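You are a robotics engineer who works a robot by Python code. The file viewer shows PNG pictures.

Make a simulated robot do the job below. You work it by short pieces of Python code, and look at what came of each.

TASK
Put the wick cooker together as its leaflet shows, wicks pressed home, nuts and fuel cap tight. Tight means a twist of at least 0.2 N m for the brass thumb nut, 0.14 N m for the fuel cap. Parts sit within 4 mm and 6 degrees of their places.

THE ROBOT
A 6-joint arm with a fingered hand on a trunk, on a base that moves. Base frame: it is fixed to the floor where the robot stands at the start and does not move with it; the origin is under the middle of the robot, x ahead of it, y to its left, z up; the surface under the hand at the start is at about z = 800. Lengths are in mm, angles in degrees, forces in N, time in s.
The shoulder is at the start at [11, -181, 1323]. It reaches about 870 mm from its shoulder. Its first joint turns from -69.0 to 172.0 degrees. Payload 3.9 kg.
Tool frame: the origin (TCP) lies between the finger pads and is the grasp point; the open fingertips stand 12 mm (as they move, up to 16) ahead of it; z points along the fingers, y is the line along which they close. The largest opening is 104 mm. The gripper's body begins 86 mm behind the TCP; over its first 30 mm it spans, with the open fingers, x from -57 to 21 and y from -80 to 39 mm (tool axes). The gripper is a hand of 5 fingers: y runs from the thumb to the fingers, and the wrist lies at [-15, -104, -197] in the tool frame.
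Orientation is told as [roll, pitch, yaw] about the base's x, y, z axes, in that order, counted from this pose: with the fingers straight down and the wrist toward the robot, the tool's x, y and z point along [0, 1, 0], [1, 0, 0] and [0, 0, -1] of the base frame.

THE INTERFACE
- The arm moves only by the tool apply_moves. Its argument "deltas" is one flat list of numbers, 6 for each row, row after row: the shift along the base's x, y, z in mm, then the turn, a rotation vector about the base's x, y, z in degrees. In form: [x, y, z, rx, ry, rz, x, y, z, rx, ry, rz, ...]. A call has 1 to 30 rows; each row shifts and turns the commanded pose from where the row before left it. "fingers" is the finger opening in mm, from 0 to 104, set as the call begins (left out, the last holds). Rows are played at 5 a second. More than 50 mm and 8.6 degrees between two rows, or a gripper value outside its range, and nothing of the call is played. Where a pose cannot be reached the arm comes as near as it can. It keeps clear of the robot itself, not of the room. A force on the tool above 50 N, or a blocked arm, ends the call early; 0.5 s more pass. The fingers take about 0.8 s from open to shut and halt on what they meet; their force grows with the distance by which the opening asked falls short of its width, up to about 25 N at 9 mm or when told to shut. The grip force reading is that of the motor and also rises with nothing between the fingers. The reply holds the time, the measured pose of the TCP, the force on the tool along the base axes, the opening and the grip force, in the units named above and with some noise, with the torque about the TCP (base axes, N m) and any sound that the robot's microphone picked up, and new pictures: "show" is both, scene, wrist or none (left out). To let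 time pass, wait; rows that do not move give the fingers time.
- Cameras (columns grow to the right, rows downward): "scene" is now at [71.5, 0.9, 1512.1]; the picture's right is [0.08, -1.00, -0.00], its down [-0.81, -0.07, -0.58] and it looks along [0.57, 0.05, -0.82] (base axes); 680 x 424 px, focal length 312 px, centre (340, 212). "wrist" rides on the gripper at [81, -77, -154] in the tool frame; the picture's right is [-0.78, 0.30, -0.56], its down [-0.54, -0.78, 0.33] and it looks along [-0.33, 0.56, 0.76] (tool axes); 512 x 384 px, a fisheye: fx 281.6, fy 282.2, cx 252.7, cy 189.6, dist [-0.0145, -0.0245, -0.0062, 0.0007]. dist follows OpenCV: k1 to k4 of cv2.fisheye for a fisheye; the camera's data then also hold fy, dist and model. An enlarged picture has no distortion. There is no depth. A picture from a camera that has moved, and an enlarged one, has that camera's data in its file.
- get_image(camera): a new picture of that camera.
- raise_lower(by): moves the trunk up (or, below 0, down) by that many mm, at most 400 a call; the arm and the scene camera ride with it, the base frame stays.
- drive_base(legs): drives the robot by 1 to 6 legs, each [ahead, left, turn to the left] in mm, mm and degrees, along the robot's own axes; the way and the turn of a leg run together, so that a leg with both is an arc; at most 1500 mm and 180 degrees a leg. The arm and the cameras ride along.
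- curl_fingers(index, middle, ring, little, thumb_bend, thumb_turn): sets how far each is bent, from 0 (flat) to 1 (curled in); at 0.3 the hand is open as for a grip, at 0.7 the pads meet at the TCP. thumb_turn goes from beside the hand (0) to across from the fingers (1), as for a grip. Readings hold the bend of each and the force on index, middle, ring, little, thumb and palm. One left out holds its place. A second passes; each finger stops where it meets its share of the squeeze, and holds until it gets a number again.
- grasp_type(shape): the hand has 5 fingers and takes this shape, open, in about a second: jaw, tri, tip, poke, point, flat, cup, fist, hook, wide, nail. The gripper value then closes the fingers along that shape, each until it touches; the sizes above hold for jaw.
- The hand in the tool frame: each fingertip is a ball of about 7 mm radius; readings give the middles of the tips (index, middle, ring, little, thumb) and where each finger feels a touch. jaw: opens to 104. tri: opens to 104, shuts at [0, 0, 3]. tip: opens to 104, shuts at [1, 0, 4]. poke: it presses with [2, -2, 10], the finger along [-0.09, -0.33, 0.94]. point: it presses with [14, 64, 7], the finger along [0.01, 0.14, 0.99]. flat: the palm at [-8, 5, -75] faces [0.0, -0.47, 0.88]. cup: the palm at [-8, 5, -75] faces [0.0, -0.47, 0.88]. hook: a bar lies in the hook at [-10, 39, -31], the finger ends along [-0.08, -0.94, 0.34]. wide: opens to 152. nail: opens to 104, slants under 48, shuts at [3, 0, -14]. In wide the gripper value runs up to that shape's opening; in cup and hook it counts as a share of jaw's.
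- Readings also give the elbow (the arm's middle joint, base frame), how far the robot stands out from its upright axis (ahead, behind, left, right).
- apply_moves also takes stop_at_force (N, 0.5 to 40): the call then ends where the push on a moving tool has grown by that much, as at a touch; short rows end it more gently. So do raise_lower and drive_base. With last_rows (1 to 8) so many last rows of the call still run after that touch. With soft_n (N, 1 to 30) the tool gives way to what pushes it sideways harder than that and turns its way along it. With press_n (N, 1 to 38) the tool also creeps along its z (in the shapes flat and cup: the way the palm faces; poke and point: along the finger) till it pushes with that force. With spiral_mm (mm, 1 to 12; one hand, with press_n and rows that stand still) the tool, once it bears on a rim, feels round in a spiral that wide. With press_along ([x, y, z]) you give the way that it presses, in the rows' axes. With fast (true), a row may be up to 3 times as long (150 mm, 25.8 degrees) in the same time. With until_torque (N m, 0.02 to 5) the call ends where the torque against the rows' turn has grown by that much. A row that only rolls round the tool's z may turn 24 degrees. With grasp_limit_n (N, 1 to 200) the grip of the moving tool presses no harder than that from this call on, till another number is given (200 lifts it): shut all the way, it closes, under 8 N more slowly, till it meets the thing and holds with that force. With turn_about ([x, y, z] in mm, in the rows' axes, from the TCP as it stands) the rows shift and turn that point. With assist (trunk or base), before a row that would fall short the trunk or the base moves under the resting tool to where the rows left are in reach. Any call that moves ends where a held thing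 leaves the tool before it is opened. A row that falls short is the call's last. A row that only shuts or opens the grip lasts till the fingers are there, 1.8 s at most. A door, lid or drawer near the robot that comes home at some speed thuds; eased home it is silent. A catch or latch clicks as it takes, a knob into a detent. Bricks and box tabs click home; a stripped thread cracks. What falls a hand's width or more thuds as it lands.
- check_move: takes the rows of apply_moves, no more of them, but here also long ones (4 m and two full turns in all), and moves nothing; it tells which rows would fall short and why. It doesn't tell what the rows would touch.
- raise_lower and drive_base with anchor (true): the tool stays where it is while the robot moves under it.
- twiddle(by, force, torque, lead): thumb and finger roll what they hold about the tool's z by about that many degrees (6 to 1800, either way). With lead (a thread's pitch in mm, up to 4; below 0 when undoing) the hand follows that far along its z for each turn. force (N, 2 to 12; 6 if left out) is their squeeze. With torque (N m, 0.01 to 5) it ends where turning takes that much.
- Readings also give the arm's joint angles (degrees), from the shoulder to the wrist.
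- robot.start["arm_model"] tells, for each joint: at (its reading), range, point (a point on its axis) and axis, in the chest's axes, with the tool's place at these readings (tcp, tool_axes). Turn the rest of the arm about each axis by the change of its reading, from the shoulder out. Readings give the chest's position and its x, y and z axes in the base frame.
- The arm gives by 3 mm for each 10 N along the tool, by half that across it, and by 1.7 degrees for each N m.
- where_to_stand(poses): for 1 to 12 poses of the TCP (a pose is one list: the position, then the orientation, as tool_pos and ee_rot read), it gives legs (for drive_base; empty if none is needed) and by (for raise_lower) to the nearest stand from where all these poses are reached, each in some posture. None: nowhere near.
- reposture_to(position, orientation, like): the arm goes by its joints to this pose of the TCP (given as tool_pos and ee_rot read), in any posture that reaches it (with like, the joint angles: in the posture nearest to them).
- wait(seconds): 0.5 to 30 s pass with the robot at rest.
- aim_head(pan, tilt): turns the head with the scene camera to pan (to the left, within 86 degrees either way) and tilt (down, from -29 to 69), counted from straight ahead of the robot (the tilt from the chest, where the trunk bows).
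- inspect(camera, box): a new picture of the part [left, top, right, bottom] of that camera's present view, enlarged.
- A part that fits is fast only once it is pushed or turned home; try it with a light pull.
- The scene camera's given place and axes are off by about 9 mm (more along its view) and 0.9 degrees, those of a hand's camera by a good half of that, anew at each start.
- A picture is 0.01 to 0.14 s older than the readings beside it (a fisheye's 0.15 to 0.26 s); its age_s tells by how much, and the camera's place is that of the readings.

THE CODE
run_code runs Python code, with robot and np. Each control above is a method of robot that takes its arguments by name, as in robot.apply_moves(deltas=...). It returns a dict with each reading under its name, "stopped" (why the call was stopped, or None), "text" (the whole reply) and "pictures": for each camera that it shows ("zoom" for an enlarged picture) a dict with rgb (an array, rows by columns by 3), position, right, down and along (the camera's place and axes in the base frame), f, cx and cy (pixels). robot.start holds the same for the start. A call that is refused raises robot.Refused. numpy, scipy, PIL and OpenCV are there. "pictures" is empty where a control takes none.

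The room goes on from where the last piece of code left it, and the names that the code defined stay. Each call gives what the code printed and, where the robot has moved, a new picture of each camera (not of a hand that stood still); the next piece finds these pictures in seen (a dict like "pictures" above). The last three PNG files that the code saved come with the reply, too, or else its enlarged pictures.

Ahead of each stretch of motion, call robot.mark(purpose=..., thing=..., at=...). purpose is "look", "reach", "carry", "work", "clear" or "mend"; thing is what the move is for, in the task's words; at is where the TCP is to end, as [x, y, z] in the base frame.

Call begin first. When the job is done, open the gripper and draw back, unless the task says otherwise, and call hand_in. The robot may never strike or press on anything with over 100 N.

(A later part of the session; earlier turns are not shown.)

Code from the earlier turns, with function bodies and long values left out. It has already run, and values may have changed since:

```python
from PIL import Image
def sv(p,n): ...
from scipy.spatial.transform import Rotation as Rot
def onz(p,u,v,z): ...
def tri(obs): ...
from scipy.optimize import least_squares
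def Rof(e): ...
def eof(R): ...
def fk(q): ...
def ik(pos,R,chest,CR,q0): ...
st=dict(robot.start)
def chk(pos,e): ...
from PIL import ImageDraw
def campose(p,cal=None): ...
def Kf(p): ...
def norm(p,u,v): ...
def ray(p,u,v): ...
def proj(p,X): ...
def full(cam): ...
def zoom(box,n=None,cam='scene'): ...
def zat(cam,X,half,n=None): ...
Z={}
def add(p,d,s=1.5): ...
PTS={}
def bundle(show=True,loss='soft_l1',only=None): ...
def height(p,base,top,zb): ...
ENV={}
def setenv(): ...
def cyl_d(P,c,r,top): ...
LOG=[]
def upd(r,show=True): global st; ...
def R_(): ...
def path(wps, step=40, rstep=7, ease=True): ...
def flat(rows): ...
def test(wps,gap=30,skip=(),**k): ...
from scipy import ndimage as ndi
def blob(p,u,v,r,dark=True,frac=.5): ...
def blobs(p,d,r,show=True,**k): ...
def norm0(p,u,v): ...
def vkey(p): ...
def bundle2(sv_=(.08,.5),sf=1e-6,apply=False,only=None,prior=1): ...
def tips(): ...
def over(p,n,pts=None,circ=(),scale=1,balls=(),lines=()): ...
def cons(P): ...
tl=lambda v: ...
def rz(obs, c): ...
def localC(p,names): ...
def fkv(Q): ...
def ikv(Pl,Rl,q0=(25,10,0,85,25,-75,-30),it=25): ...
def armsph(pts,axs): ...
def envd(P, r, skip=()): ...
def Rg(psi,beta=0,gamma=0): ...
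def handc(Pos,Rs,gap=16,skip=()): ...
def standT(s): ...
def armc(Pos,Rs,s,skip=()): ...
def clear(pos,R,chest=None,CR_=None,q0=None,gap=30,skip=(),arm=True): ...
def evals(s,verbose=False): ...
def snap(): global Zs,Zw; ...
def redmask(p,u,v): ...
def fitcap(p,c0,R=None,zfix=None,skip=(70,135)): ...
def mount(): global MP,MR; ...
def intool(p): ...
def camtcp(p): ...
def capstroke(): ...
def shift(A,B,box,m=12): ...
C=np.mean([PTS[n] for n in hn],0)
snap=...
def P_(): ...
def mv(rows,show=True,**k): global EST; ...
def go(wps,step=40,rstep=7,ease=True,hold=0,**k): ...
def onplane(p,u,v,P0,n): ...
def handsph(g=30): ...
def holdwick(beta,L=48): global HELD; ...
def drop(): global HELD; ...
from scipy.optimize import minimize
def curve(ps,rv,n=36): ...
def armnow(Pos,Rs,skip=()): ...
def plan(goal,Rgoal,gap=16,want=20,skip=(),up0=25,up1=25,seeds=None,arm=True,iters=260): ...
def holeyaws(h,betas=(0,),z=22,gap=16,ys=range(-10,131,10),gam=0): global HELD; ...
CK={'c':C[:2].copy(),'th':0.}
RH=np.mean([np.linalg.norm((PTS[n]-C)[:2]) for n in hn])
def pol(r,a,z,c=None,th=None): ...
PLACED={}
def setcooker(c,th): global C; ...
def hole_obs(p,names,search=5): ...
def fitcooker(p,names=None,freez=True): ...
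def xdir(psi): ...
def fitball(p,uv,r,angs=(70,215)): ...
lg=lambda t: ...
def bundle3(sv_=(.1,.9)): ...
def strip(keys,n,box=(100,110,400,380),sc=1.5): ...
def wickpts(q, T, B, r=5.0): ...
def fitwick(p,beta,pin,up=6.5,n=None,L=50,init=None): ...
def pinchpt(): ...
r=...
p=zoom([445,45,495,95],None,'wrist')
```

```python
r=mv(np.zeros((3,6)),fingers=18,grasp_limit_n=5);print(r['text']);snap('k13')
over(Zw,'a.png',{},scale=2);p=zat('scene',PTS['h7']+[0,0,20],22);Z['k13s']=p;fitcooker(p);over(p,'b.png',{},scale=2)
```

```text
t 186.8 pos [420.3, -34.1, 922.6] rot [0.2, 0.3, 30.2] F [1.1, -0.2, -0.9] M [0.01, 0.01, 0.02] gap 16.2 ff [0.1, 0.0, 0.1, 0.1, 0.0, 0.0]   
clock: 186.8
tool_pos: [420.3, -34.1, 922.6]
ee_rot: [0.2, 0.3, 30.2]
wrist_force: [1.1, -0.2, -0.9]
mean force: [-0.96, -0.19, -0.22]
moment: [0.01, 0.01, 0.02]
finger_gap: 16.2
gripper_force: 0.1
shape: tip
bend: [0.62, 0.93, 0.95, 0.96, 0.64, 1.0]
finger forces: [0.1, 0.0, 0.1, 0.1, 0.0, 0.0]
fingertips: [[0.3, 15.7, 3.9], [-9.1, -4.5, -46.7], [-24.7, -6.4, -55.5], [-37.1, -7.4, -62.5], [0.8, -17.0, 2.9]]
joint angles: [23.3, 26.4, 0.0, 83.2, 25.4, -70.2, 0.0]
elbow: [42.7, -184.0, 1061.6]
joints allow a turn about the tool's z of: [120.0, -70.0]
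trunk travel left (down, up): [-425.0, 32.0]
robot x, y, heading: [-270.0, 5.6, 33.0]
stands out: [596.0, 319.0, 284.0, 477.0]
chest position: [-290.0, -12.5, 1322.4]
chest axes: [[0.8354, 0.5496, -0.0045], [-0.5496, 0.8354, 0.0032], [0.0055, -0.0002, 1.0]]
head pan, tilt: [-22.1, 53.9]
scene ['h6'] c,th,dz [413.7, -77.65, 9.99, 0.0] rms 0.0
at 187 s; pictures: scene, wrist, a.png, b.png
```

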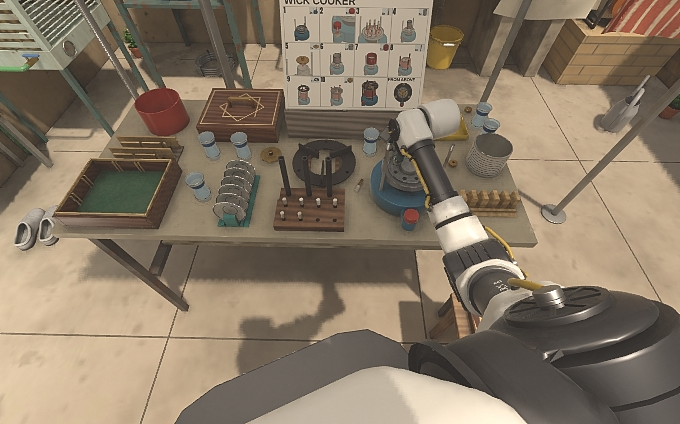

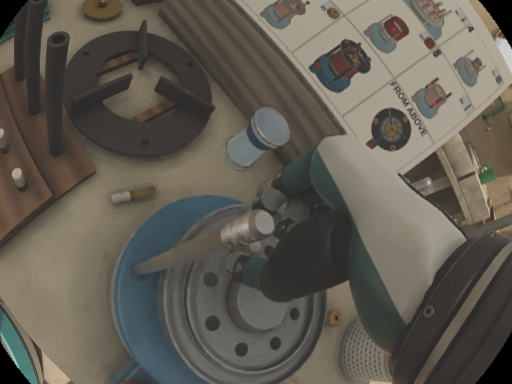

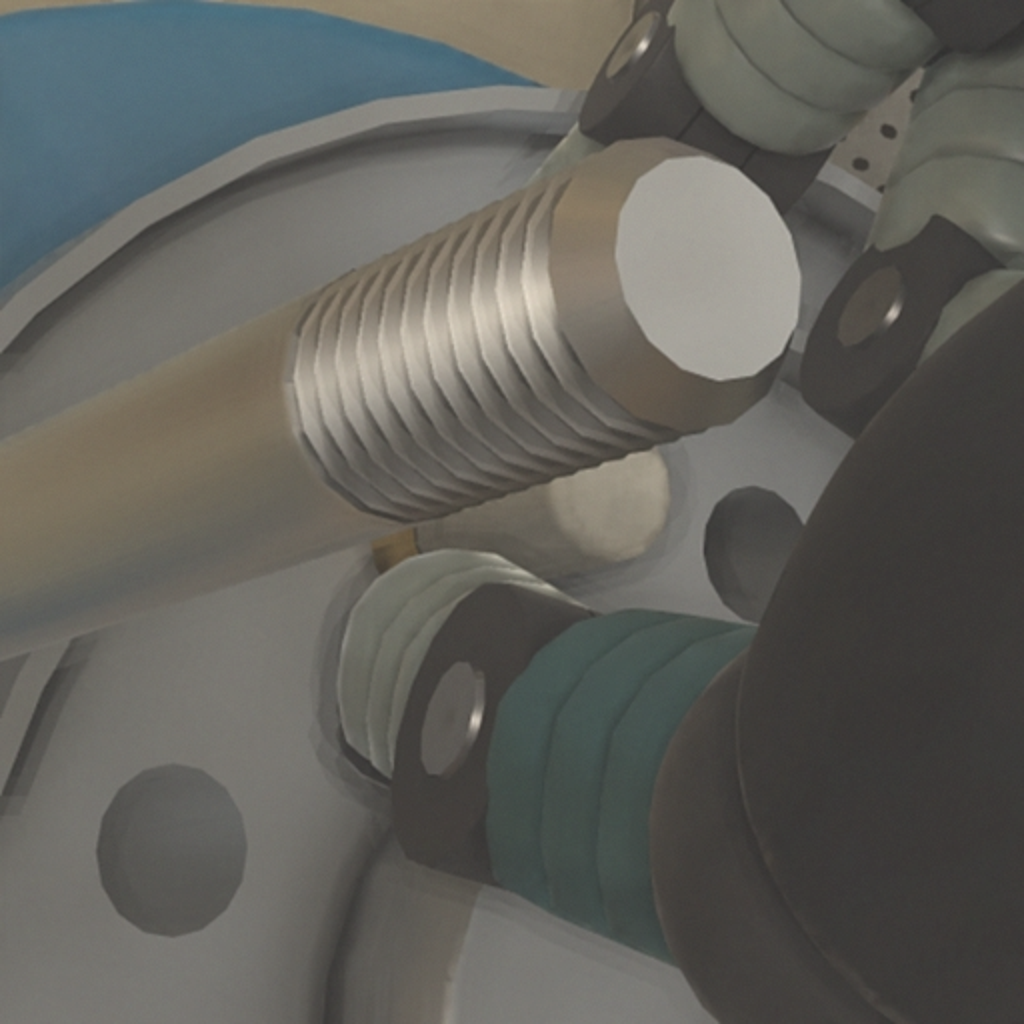

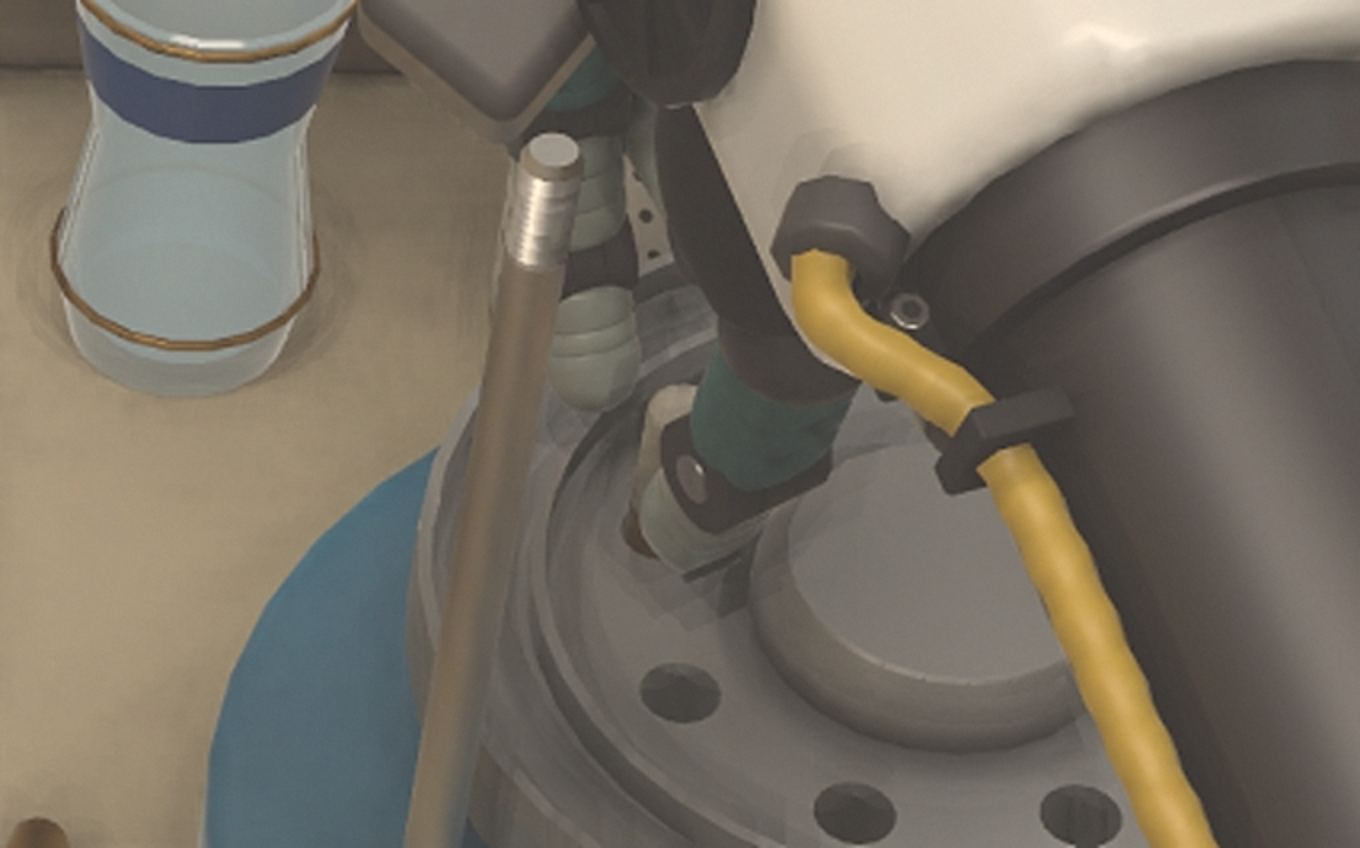

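```python
t=onplane(intool(Zw),304,245,[0,0,-2.3],[0,0,1]);print(t);d=R_()@np.r_[t[:2]-[0.2,-1.5],0];print(d)
mv([[d[0],d[1],-1,0,0,0],[0]*6]);snap('k14')
r=mv(np.zeros((1,6)),fingers=0,grasp_limit_n=5);print(r['fingertips'][::4],r.get('touch'));A=zat('scene',PTS['h7']+[0,0,20],22)
for i in range(4):
    r=mv([[0,0,1.5,0,0,0],[0]*6,[0]*6]);print(r.get('mean force'),r['fingertips'][::4])
    if r['mean force'][2]<-2.2: break
B_=zat('scene',PTS['h7']+[0,0,20],22);snap('k15')
Image.fromarray(np.clip(np.concatenate([A['rgb'][150:310,280:420],B_['rgb'][150:310,280:420]],1)*1.6,0,255).astype(np.uint8)).resize((1120,640),Image.BICUBIC).save('b.png');strip(['k14','k15'],'a.png',sc=2)
```

```text
[-4.3 -2.  -2.3]
[ 1.8 -4.1 -0. ]
t 187.4 pos [424.5, -41.2, 924.1] rot [0.3, 0.3, 30.2] F [0.0, -0.7, -0.7] M [0.02, 0.0, -0.01] gap 16.2 ff [0.1, 0.0, 0.0, 0.0, 0.0, 0.1]   
t 188.6 pos [424.6, -41.0, 923.8] rot [0.2, 0.3, 30.2] F [-0.4, 0.4, 0.9] M [0.01, -0.01, 0.0] gap 3.2 ff [4.1, 0.1, 0.0, 0.1, 4.4, 0.1]   
[[1.5, 10.2, 4.2], [-0.5, -9.9, 2.6]] [[2.1, 5.3, 4.6], None, None, None, [2.1, -3.3, 2.3]]
t 189.3 pos [426.2, -39.9, 925.3] rot [0.2, 0.3, 30.2] F [0.0, -0.4, -0.3] M [0.01, 0.02, 0.01] gap 3.0 ff [4.3, 0.0, 0.0, 0.1, 4.4, 0.0]   
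[-0.27, -0.12, 0.07] [[1.5, 10.2, 4.2], [-0.5, -9.9, 2.6]]
t 190.1 pos [425.6, -40.9, 927.8] rot [0.2, 0.3, 30.2] F [-0.1, 0.7, -0.3] M [0.0, 0.02, 0.0] gap 3.0 ff [4.2, 0.1, 0.0, 0.0, 4.4, 0.0]   
[0.2, 0.13, 0.24] [[1.5, 10.2, 4.2], [-0.5, -9.9, 2.6]]
t 190.8 pos [424.6, -41.5, 927.9] rot [0.2, 0.3, 30.2] F [1.4, -0.1, -0.5] M [0.01, 0.02, 0.01] gap 3.0 ff [4.1, 0.0, 0.0, 0.0, 4.3, 0.0]   
[-0.21, 0.14, 0.55] [[1.5, 10.2, 4.2], [-0.5, -9.9, 2.6]]
t 191.6 pos [425.8, -41.1, 930.2] rot [0.3, 0.3, 30.2] F [0.7, -0.2, 0.4] M [-0.03, 0.0, 0.01] gap 3.0 ff [4.1, 0.0, 0.0, 0.0, 4.3, 0.0]   
[-0.39, 0.1, -0.1] [[1.5, 10.2, 4.2], [-0.5, -9.9, 2.6]]
at 192 s; pictures: scene, wrist, b.png, a.png
```

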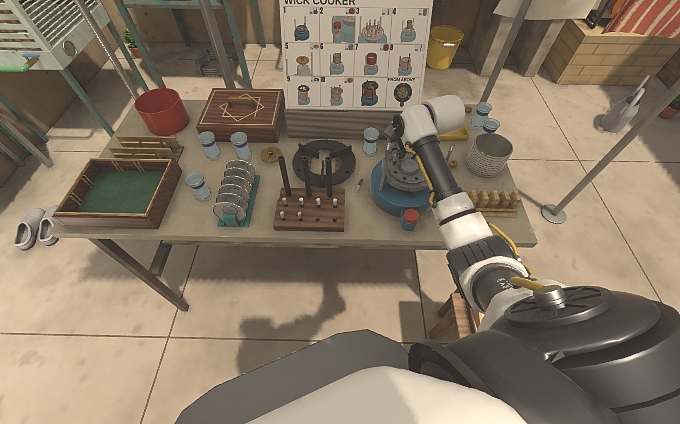

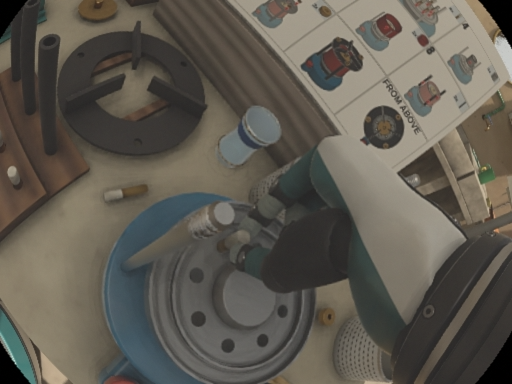

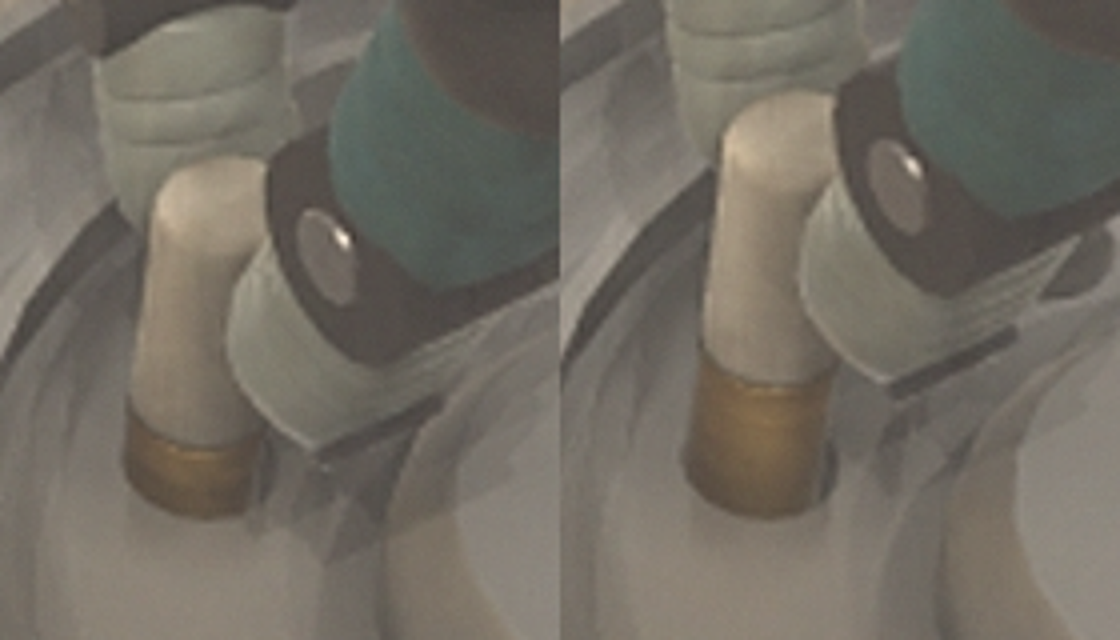

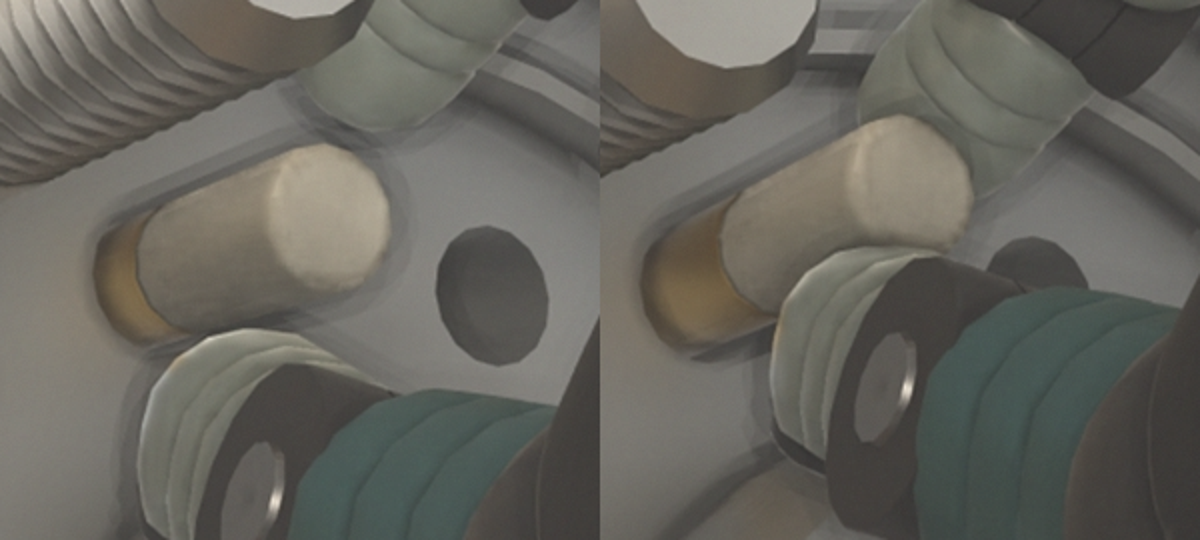

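```python
p=zat('wrist',PTS['h6'],16);x=fitcooker(zoom([135,200,315,380],None,'wrist'))
c=pol(RH,22.5-45*6,900+x[3],x[:2],x[2]);o,_=campose(p);print(o,np.linalg.norm((c-o)[:2])/(o-c)[2])
q=dict(p);q['rgb']=np.clip((p['rgb'].astype(float)-30)*1.8,0,255).astype(np.uint8)
over(q,'a.png',{},scale=2,circ=[(c,5.5),(c-[0,0,20],5.5),(c-[0,0,25],5.5)])
T,B=fitwick(Z['k14w'],0,[1.5,1,3.5],up=6.5,n='b.png');tc,Rt=camtcp(Z['k14w']);print(tc,tc+Rt@T,tc+Rt@B)
p=zoom([450,55,476,81],None,'wrist');Image.fromarray(np.clip(p['rgb']*1.5,0,255).astype(np.uint8)).resize((1024,1024),Image.BICUBIC).save('c.png')
```

```text
wrist ['h2', 'h3', 'h4', 'h5', 'h6'] c,th,dz [413.46, -78.74, 9.78, 1.25] rms 0.01
[ 319.1  -10.  1088.1] 0.42861096176056634
wick T [ 1.6 -0.1 -0.8] B [ 1.8  0.5 49.2] x [ 0.1 -1.1 -2.2  0.2  0.6] med res 1.44
[424.1 -41.2 925.6] [423.2 -39.9 926.4] [423.4 -39.3 876.4]
at 192 s; pictures: a.png, b.png, c.png
```

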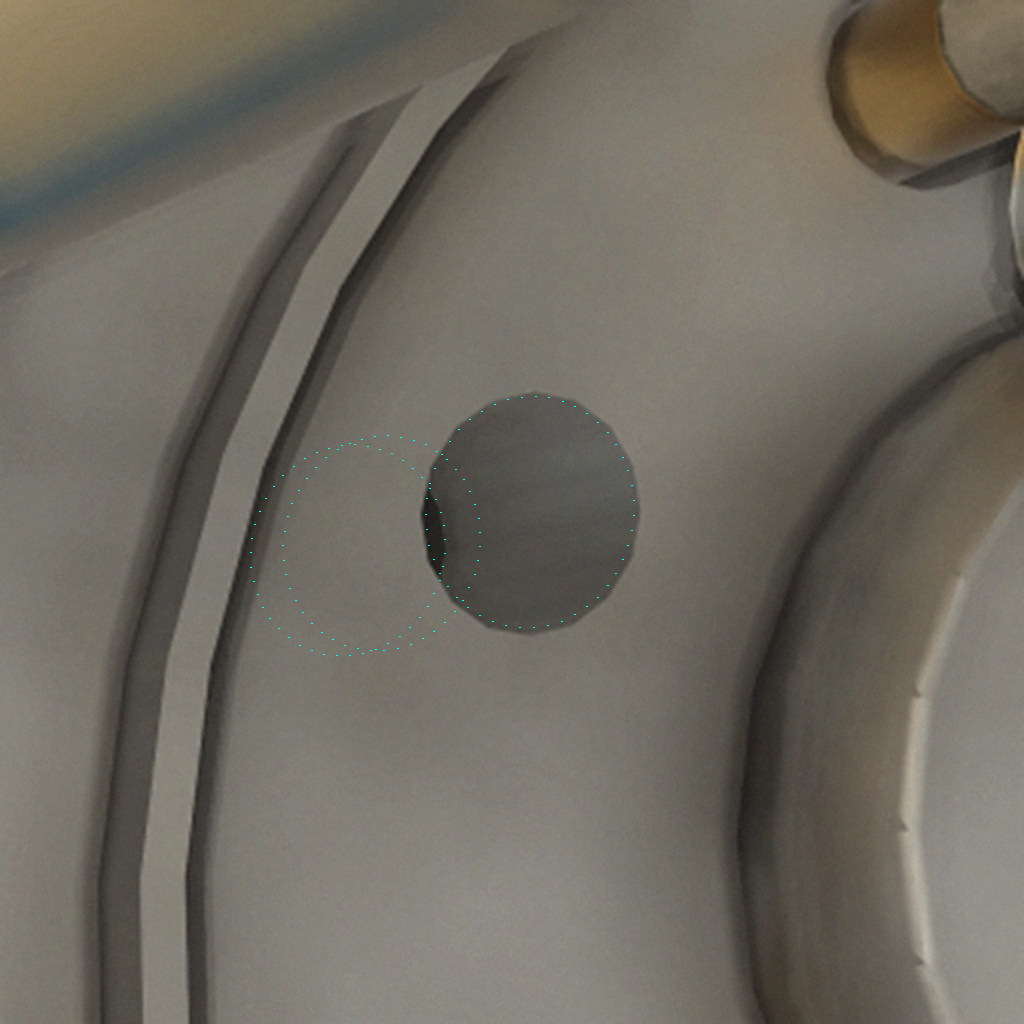

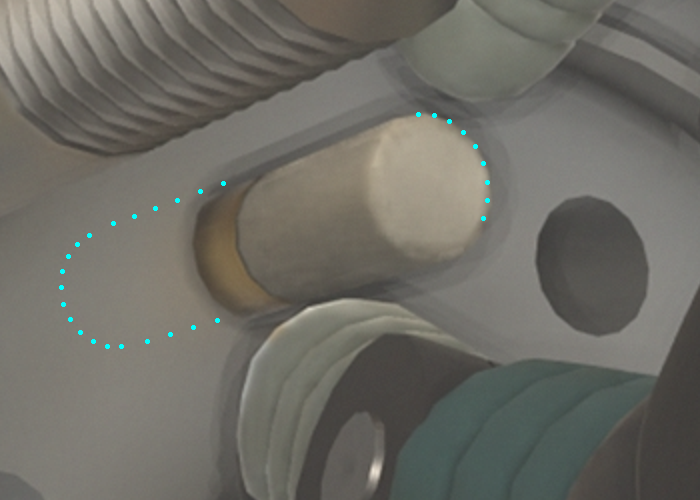

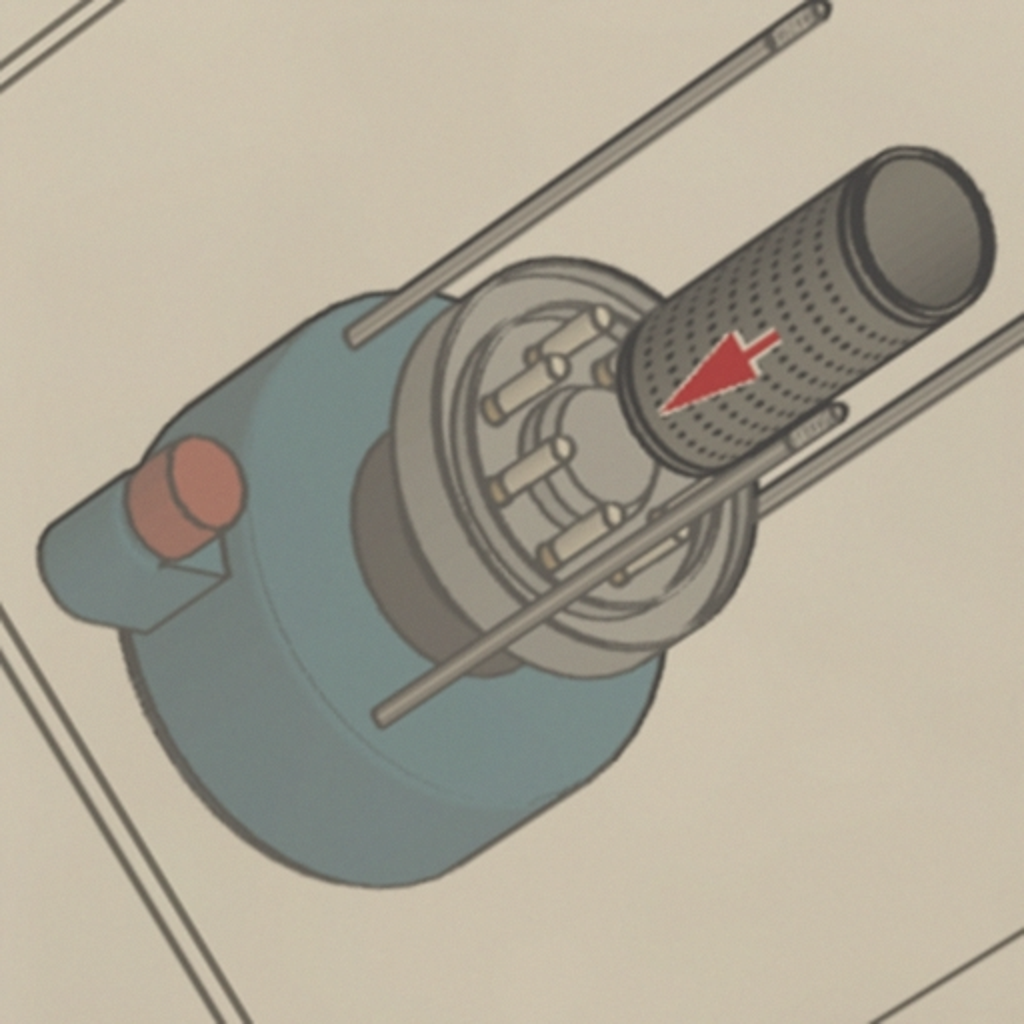

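```python
print(set().union(*[set(l) for l in LOG]))
for l in LOG:
    for line in l['text'].split('\n'):
        if any(w_ in line for w_ in('sound','click','thud','crack','hear')): print(l['clock'],line)
robot.mark(purpose='mend',thing='wick',at=[float(x) for x in PTS['h7']+[0,0,52]])
r=mv([[-.5,1,6,0,0,0],[0,0,10,0,0,0],[0,0,8,0,0,0],[0]*6]);print(r['fingertips'][::4],r.get('touch'));snap('k16')
T,B=fitwick(Zw,0,pinchpt(),up=4.5,n='a.png');Zd=zoom([135,165,315,345],None,'wrist')
x=fitcooker(Zd);tc,Rt=camtcp(Zd);H=pol(RH,22.5-45*7,900+x[3],x[:2],x[2]);print('need',H-(tc+Rt@B),'tcp',tc,P_())
```

```text
{'stopped', 'strokes', 'robot x, y, heading', 'elbow', 'clock', 'stands out', 'fingers rolled', 'ee_rot', 'stopped in row 15', 'stopped in row 4', 'stopped in row 8', 'finger_gap', 'wrist_force', 'head pan, tilt', 'heard', 'trunk travel left (down, up)', 'bend', 'mean force', 'chest axes', 'stopped in row 13', 'chest position', 'touch', 'stopped in row 7', 'arm_model', 'shape', "joints allow a turn about the tool's z of", 'gripper_force', 'joint angles', 'pictures', 'fingertips', 'text', 'tool_pos', 'finger forces', 'moment'}
175.1 heard: snap
184.6 heard: pop
t 192.6 pos [425.0, -39.6, 955.1] rot [0.2, 0.3, 30.2] F [0.2, 0.8, 0.4] M [0.01, -0.03, -0.01] gap 3.0 ff [4.1, 0.1, 0.0, 0.0, 4.4, 0.0]   
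[[1.5, 10.2, 4.2], [-0.5, -9.9, 2.6]] [[2.0, 5.4, 3.3], None, None, None, [1.9, -4.3, 3.0]]
wick T [ 4.2  0.4 -1.7] B [ 2.3 -0.9 48.2] x [ 1.9  0.2  0.6 -1.7 -1.2] med res 0.61
wrist ['h2', 'h3', 'h4', 'h5', 'h6'] c,th,dz [414.11, -78.38, 9.93, 3.76] rms 0.03
need [ 0.4 -0.6 -2.6] tcp [424.7 -39.3 954.6] [424.8 -39.8 954.3]
at 193 s; pictures: scene, wrist, a.png
```

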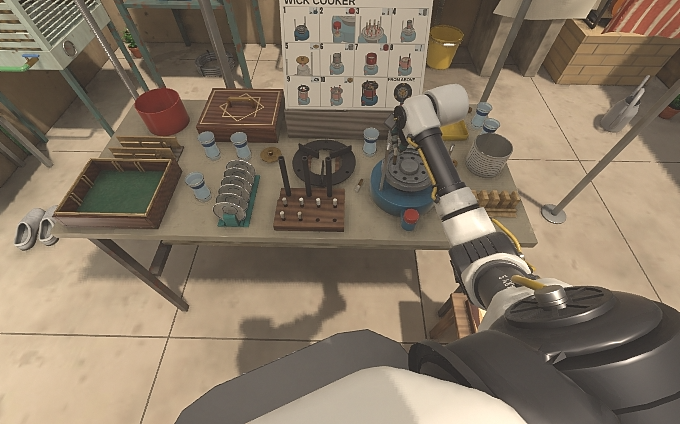

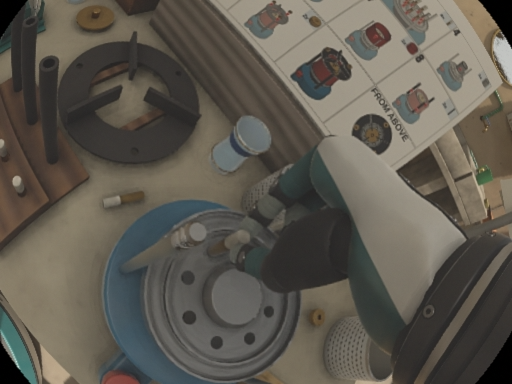

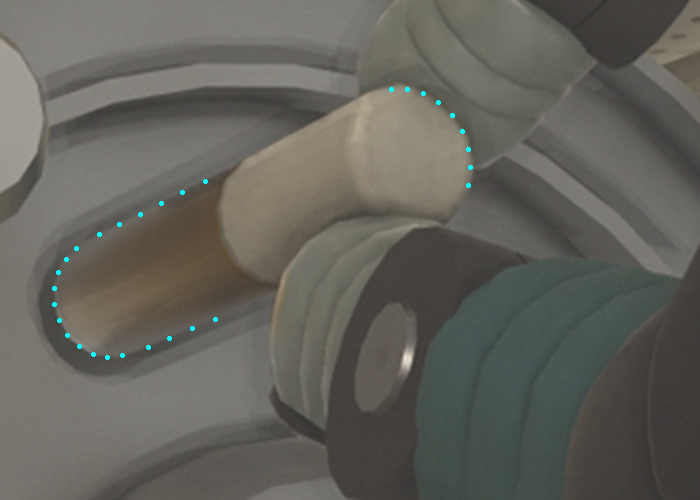

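```python
def upd(r,show=True):
    global st
    st={**{k:v for k,v in st.items() if k not in('heard','touch','mean force')},**{k:v for k,v in r.items() if k!='pictures'}};LOG.append(st)
    if show or r.get('heard') or r['stopped']: print('t',r.get('clock'),'pos',r['tool_pos'],'rot',r['ee_rot'],'F',r.get('mean force',r['wrist_force']),'M',r['moment'],'gap',r['finger_gap'],'ff',r.get('finger forces'),('STOP '+r['stopped'][:70]) if r['stopped'] else '',('HEARD '+str(r['heard'])) if r.get('heard') else '')
    return r
robot.mark(purpose='work',thing='wick',at=[float(x) for x in PTS['h7']+[0,0,24]])
r=mv([[.3,-.2,-3,0,0,0]]+[[0,0,-3,0,0,0]]*12,stop_at_force=3.5);print(r['fingertips'][::4],r.get('touch'));snap('k17')
over(Zw,'a.png',{})
```

```text
t 195.7 pos [426.8, -40.0, 922.3] rot [0.2, 0.3, 30.2] F [0.0, -2.6, -0.3] M [0.03, -0.02, 0.02] gap 2.9 ff [4.5, 0.1, 0.1, 0.0, 5.8, 0.0] STOP stopped in row 13: the force on the tool changed by as much as was ask HEARD snap
[[1.0, 8.8, 3.7], [0.4, -11.6, 3.1]] [[2.0, 4.9, 4.3], None, None, None, [2.3, -4.2, 2.9]]
at 196 s; pictures: scene, wrist, a.png
```

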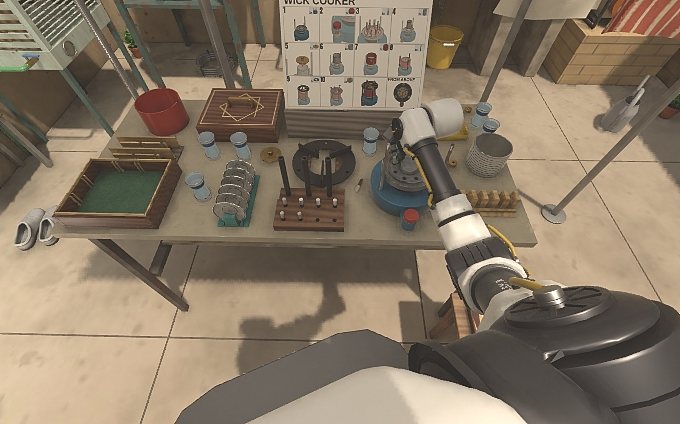

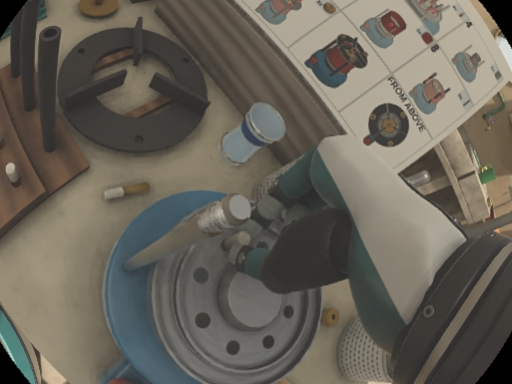

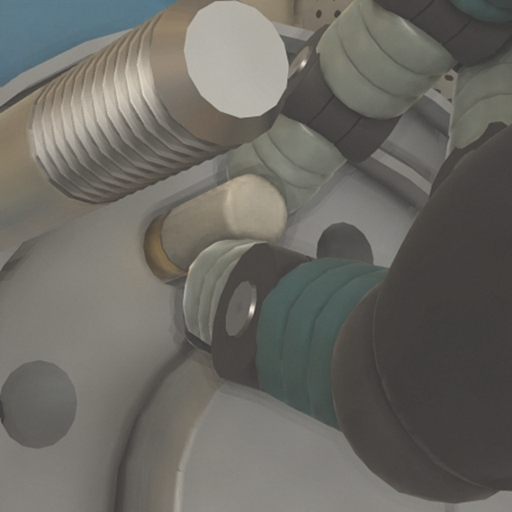

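```python
def pulltest(maxn=3):
    for i in range(maxn):
        r=mv([[0,0,1.8 if i==0 else 1.1,0,0,0],[0]*6,[0]*6,[0]*6])
        if r.get('heard'): return False
        if r['mean force'][2]<-1.1: return True
    return False
held=pulltest();print('held',held)
if held:
    robot.mark(purpose='clear',thing='wick',at=[float(x) for x in PTS['h7']+[0,0,60]])
    mv([[0]*6,[0]*6],fingers=20);drop();PLACED['h7']=926;setcooker(CK['c'],CK['th'])
    for h in('h6','h5','h2'): holeyaws(h,(0,10),z=23,gap=20)
    for h in('h1','h0','h3','h4'): holeyaws(h,(-20,),z=23,gap=20)
```

```text
t 196.6 pos [426.8, -39.8, 922.4] rot [0.2, 0.3, 30.2] F [0.56, -3.3, -1.04] M [-0.01, -0.01, 0.01] gap 2.9 ff [4.4, 0.0, 0.0, 0.0, 6.0, 0.0]  
t 197.5 pos [425.0, -39.7, 923.7] rot [0.2, 0.4, 30.2] F [0.77, -3.79, -3.26] M [0.03, -0.03, 0.02] gap 2.8 ff [4.3, 0.1, 0.0, 0.0, 5.5, 0.0]  
held True
t 199.5 pos [424.8, -39.5, 924.2] rot [0.2, 0.3, 30.3] F [0.55, -0.75, -0.29] M [-0.01, -0.02, 0.04] gap 20.2 ff [0.1, 0.0, 0.0, 0.0, 0.0, 0.0]  
h6 b 0 -10:-2 0:-4 10:-5 20:-3 30:0 40:4 50:6 60:6 70:4 80:2 90:1 100:0 110:0 120:-1x 130:-3x
h6 b 10 -10:-1 0:-4 10:-5 20:-3 30:0 40:3 50:6 60:6 70:4 80:2 90:1 100:0x 110:0x 120:0x 130:-1x
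h5 b 0 -10:1 0:1 10:1 20:2 30:3 40:5 50:6 60:6 70:6 80:4 90:5 100:6 110:5 120:3 130:1
h5 b 10 -10:1 0:1 10:1 20:2 30:2 40:0 50:-1 60:-5 70:-4 80:1 90:6 100:6 110:5x 120:3x 130:1x
h2 b 0 -10:-3 0:-1 10:-1 20:-4 30:-5 40:-3 50:1 60:6 70:5 80:3 90:2x 100:1x 110:1x 120:1x 130:1x
h2 b 10 -10:-11 0:-9 10:-10 20:-8 30:-2 40:6 50:6 60:6 70:4 80:3x 90:1x 100:1x 110:1x 120:1x 130:1x
h1 b -20 -10:-4 0:-1 10:0 20:0 30:2 40:4 50:6 60:6 70:4 80:4 90:6 100:6 110:6 120:5x 130:3x
h0 b -20 -10:-2 0:0 10:0 20:0 30:0 40:0 50:0 60:1 70:2 80:3 90:5 100:6 110:1 120:-2x 130:-5x
h3 b -20 -10:5 0:6 10:6 20:6 30:5 40:3 50:0 60:-1 70:-7 80:-12 90:-14 100:-19 110:-14 120:-16 130:-16
h4 b -20 -10:4 0:2 10:1 20:1 30:1 40:1 50:1 60:1 70:2 80:3 90:5 100:0 110:-6 120:-8 130:-8
at 199 s; pictures: scene, wrist
```

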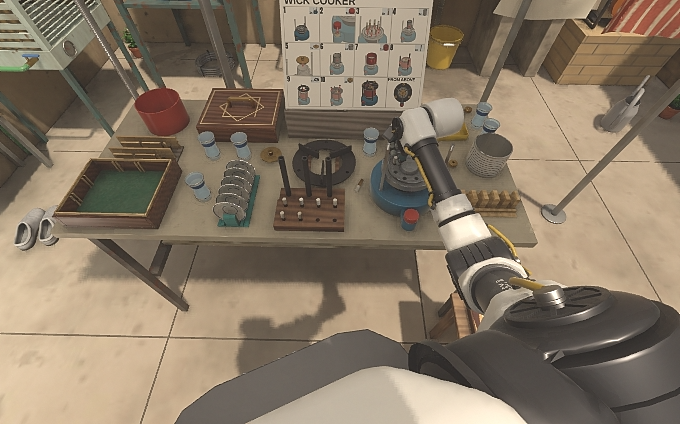

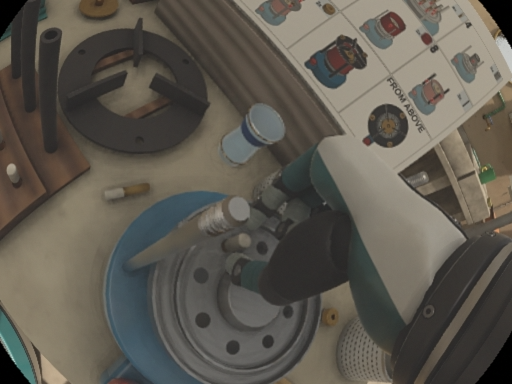

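```python
def plan(goal,Rgoal,gap=16,want=20,skip=(),up0=0,up1=25,arm=True,iters=220,p0=None,R0_=None):
    ps0=P_() if p0 is None else np.array(p0,float);Ra=Rot.from_matrix(R_() if R0_ is None else R0_);goal=np.array(goal,float);rvg=(Rot.from_matrix(Rgoal)*Ra.inv()).as_rotvec(degrees=True)
    p0=ps0+[0,0,up0];g1=goal+[0,0,up1]
    c0,c1=handc(np.array([p0,g1]),np.array([Ra.as_matrix(),Rgoal]),gap,skip)
    def build(x):
        ps=[ps0,p0,x[0:3],x[4:7],g1,goal];fr=[0,0,np.clip(x[3]/100,0,1),np.clip(x[7]/100,0,1),1,1];keep=[0]+([1] if up0 else [])+[2,3]+([4] if up1 else [])+[5]
        return np.array(ps)[keep],np.outer(np.array(fr)[keep],rvg)
    def cost(x,witharm=False):
        ps,rv=build(x);V,L=curve(ps,rv,44);Rs=(Rot.from_rotvec(V[:,3:],degrees=True)*Ra).as_matrix();P=V[:,:3]
        d=handc(P,Rs,gap,skip)
        free=~(((np.linalg.norm((P-p0)[:,:2],axis=1)<.3)&(P[:,2]<=p0[2]))|((np.linalg.norm((P-g1)[:,:2],axis=1)<.3)&(P[:,2]<=g1[2])))
        need=np.minimum(want,np.minimum(c0-1+.2*np.linalg.norm(P-p0,axis=1),c1-1+.2*np.linalg.norm(P-g1,axis=1)));v=np.maximum(0,need-d)*free
        c=L+.6*v.max()+.03*v.sum()+.05*np.linalg.norm(np.diff(V[:,:3],2,axis=0),axis=1).sum()
        if witharm:
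            da,e,Q,b=armnow(P[::4],Rs[::4],skip);c+=.3*np.maximum(0,15-da).max()+e.max()*.5+.1*np.maximum(0,-b).max()+.3*np.maximum(0,np.abs(Q[:,5])-110).max()+.3*np.maximum(0,Q[:,1]-62).max()
        return c
    best=[];zt=max(p0[2],g1[2])
    dirn=(goal-p0)*[1,1,0];nrm=np.array([-dirn[1],dirn[0],0]);nrm/=np.linalg.norm(nrm)+1e-9
    for dz in(10,50,100):
        for off in(-70,0,70):
            for f0,f1 in((25,85),(60,100),(5,50)):
                a=p0+dirn*.2+nrm*off*.7;b=p0+dirn*.8+nrm*off;a[2]=(p0[2]+2*zt)/3+dz;b[2]=(g1[2]+2*zt)/3+dz
                x=np.r_[a,f0,b,f1];best.append((cost(x,arm),x))
    best.sort(key=lambda t:t[0]);out=[]
    for c,x in best[:2]:
        s=minimize(cost,x,args=(arm,),method='Nelder-Mead',options=dict(maxfev=iters,initial_simplex=np.r_[x[None],x+25*np.eye(8)]));out.append((s.fun,s.x))
    c,x=min(out,key=lambda t:t[0]);ps,rv=build(x)
    w=[(p,(Rot.from_rotvec(v,degrees=True)*Ra).as_matrix()) for p,v in zip(ps[1:],rv[1:])]
    print('plan',[(p.round().tolist(),eof(R).round().tolist()) for p,R in w]);return w
def edgefit(p,model,x0,prior,Rs=(14,9,6,4)):
    g=ndi.gaussian_filter(p['rgb'].astype(float),(1,1,0));g=np.dstack([g.mean(2)*.8,g[...,0]-g[...,2],g[...,0]-g[...,1]]);x=np.array(x0,float)
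    for R_s in Rs:
        uv,nn=model(x);rr=np.linspace(-R_s,R_s,4*R_s+1);E=[]
        for u,m in zip(uv,nn):
            Q=u+rr[:,None]*m;v=np.array([ndi.map_coordinates(g[...,c],Q[:,::-1].T,order=1,mode='nearest') for c in range(3)]);E.append(Q[np.linalg.norm(np.gradient(v,axis=1),axis=0).argmax()])
        E=np.array(E);s=least_squares(lambda x:np.r_[((model(x)[0]-E)*nn).sum(1),(x-x0)/prior],x,loss='cauchy',f_scale=1.5);x=s.x
    return x,np.median(np.abs(s.fun[:len(E)]))
def dots(p,uv,n,crop=None):
    over(p,n,{},scale=2);im=Image.open(n);dr=ImageDraw.Draw(im)
    for u,v in (uv+.5)*2-.5: dr.ellipse([u-2,v-2,u+2,v+2],fill=(0,255,255))
    (im.crop(crop) if crop else im).save(n)
def standpts(p,T,r=5.):
    o,_=campose(p);a=np.array([0,0,-1.]);f=(T-o)*[1,1,0];f/=np.linalg.norm(f);s=np.cross(a,f);Q=[];N=[]
    for t in np.radians(np.linspace(-80,80,11)):
        d=f*np.cos(t)+s*np.sin(t);Q.append(T+a*1.2+(r-.1)*d);N.append(d)
    for t in np.linspace(4,18,5):
        for sg in(1,-1): Q.append(T+a*t+sg*r*s);N.append(sg*s)
    Q=np.array(Q);uv=proj(p,Q);n=proj(p,Q+.5*np.array(N))-uv;return uv,n/np.linalg.norm(n,axis=1)[:,None]
PIN=np.array([.3,-1.,3.6])
def hoverpick(wname,psi,beta,up0=40):
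    Rw=Rg(psi,beta);X=PTS[wname].copy();X[2]=855;g=X-[0,0,6.5]-Rw@PIN
    robot.mark(purpose='reach',thing='wick',at=[float(v) for v in g])
    w=plan(g+[0,0,21],Rw,gap=20,up0=up0,up1=15);ok,c=test(w,gap=20)
    if not ok or c<0: return None
    go(w,hold=2,fingers=21);snap('h'+wname)
    x,e=edgefit(Zw,lambda x:standpts(Zw,X+[x[0],x[1],0]),[0,0],2.);tc,Rt=camtcp(Zw);Xs=X+[x[0],x[1],0]
    dots(Zw,standpts(Zw,Xs)[0],'a.png',(50,200,850,800));d=Xs-[0,0,6.5]-(tc+Rt@PIN);print('offset',x,'res',round(e,2),'move',d,'tcp',tc,P_());return d,e
def pinch(wname,d,beta):
    mv([[d[0],d[1],d[2]*.25,0,0,0],[0,0,d[2]*.45,0,0,0],[0,0,d[2]*.3,0,0,0]])
    r=mv(np.zeros((1,6)),fingers=0,grasp_limit_n=5);print(r['fingertips'][::4],r.get('touch'));ENV.pop(wname,None);holdwick(beta,50)
    t=r.get('touch');return bool(t and t[0] and t[4]) and abs(t[0][0]+t[4][0])/2<2.2
def carry(h,psi,beta,up0=42):
    Rw=Rg(psi,beta);g=PTS[h]+[0,0,43.5+16]-Rw@PIN
    robot.mark(purpose='carry',thing='wick',at=[float(v) for v in g-[0,0,41]])
    w=plan(g,Rw,gap=8,up0=up0,up1=15);ok,c=test(w,gap=8,step=30,rstep=6,skip=('rack',))
    if not ok or c<3: return None
    r=go(w,hold=2,step=30,rstep=6)
    if r['stopped']: return None
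    return aim(h,beta)
def aim(h,beta):
    global Zd
    snap('a'+h);pin=pinchpt();T,B=fitwick(Zw,beta,pin,n='b.png');Zd=zat('wrist',C+[0,0,0],95);over(Zd,'c.png')
    x=fitcooker(Zd);tc,Rt=camtcp(Zd);H=pol(RH,22.5-45*int(h[1]),900+x[3],x[:2],x[2]);d=H-(tc+Rt@B);ax=Rt@(B-T)/50
    print('pin',pin,'need',d,'tilt',np.degrees(ax[:2]));return d,ax
def insert(h,d,ax=None):
    robot.mark(purpose='work',thing='wick',at=[float(v) for v in P_()+d-[0,0,25]])
    z0_=P_()[2];n=int(np.ceil((-d[2]-11+25+7)/3))
    r=mv([[d[0],d[1],-6,0,0,0],[0,0,-5,0,0,0]]+[[0,0,-3,0,0,0]]*n,stop_at_force=3.5);print('depth',round(z0_-P_()[2]+d[2],1))
    return r.get('heard')
def finish(h):
    if not pulltest(): return False
    robot.mark(purpose='clear',thing='wick',at=[float(x) for x in P_()+[0,0,40]])
    mv([[0]*6],fingers=19);drop();PLACED[h]=926;setcooker(CK['c'],CK['th']);return True
o_=hoverpick('wf1',78,0)
```

```text
plan [([426.0, -40.0, 964.0], [0.0, 0.0, 30.0]), ([416.0, 17.0, 1014.0], [0.0, 0.0, 43.0]), ([360.0, 90.0, 1002.0], [0.0, 0.0, 52.0]), ([242.0, 189.0, 888.0], [0.0, 0.0, 78.0]), ([242.0, 189.0, 873.0], [0.0, 0.0, 78.0])]
12 rows; every row is in reach ; clear [(10, 'h7', 'hand31'), (10, 'wf1', 'hand31'), (17, 'rodB', 'hand24'), (21, 'rodL', 'hand36')] q [ 21.  -4.   0.  88.  22. -81. -42.]
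t 202.5 pos [239.5, 189.7, 874.3] rot [-0.3, 0.0, 77.5] F [0.25, 0.37, -0.39] M [0.0, -0.03, 0.0] gap 20.2 ff [0.0, 0.1, 0.1, 0.0, 0.1, 0.0]  
offset [0.5 2.7] res 0.52 move [  3.5   0.3 -22.4] tcp [238.8 191.5 874.5] [240.5 189.4 873.8]
at 203 s; pictures: scene, wrist, a.png
```

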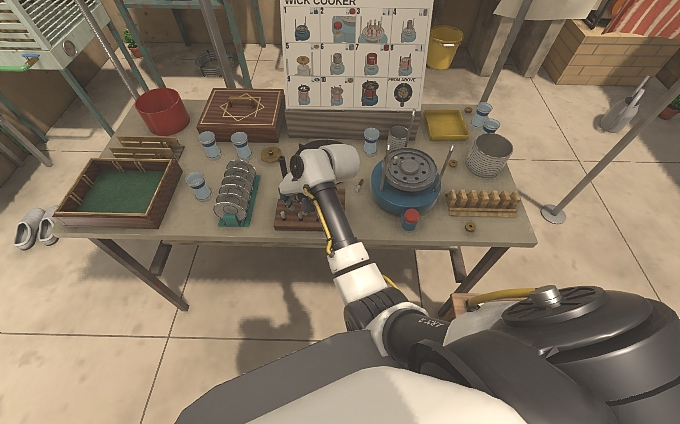

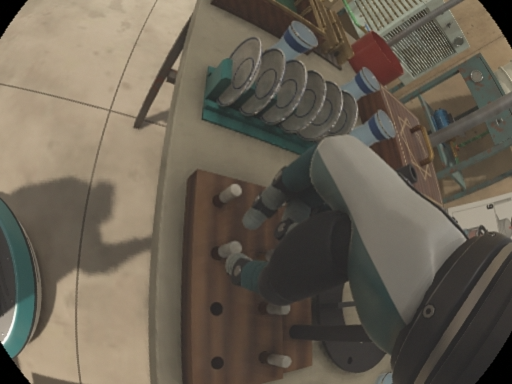

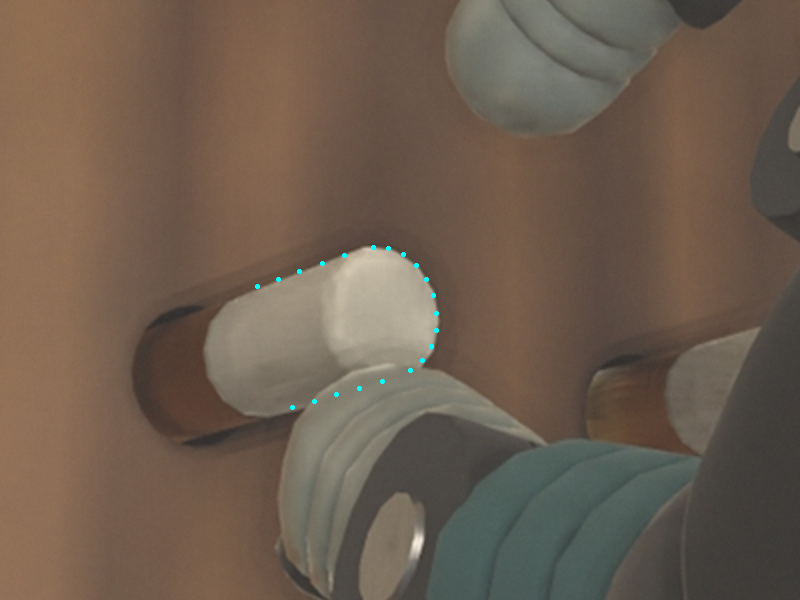

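```python
good=pinch('wf1',o_[0],0);print(good)
if good: a_=carry('h6',55,0)
else: snap();over(Zw,'b.png',{})
```

```text
t 203.6 pos [242.8, 189.3, 851.7] rot [-0.3, 0.0, 77.5] F [-0.6, 0.4, -0.6] M [0.02, 0.0, -0.02] gap 20.2 ff [0.1, 0.1, 0.1, 0.1, 0.0, 0.1]  
t 205.0 pos [242.9, 189.5, 851.8] rot [-0.3, 0.0, 77.5] F [-0.06, 0.02, -0.09] M [-0.01, 0.0, -0.01] gap 3.1 ff [5.6, 0.2, 0.1, 0.0, 5.5, 0.2]  
[[1.6, 9.0, 4.6], [0.1, -12.0, 3.3]] [[2.6, 4.7, 3.7], None, None, None, [1.5, -6.7, 3.1]]
True
plan [([243.0, 190.0, 894.0], [-0.0, 0.0, 78.0]), ([395.0, 19.0, 1043.0], [0.0, 0.0, 55.0]), ([402.0, -0.0, 1035.0], [0.0, 0.0, 55.0]), ([393.0, -43.0, 978.0], [0.0, 0.0, 55.0]), ([393.0, -43.0, 963.0], [0.0, 0.0, 55.0])]
16 rows; every row is in reach ; clear [(8, 'burner', 'hand66'), (13, 'boss', 'hand66'), (20, 'wf0', 'hand3'), (21, 'h7', 'hand65')] q [ 22.  37.   0.  89.  50. -76. -21.]
t 208.7 pos [394.9, -42.3, 963.7] rot [-0.1, 0.1, 55.2] F [0.05, 0.2, 0.39] M [-0.01, -0.02, 0.01] gap 2.8 ff [5.2, 0.1, 0.0, 0.1, 5.4, 0.0]  
wick T [ 2.1 -0.6 -3.3] B [ 2.5 -1.7 46.7] x [ 0.1  0.4  0.3  0.4 -1. ] med res 0.61
wrist ['h2', 'h3', 'h4', 'h5', 'h6'] c,th,dz [413.63, -78.86, 9.94, -0.17] rms 0.01
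pin [ 2.1 -1.1  3.6] need [  0.5  -1.9 -16.7] tilt [-1.  -0.8]
at 209 s; pictures: scene, wrist, b.png, c.png
```

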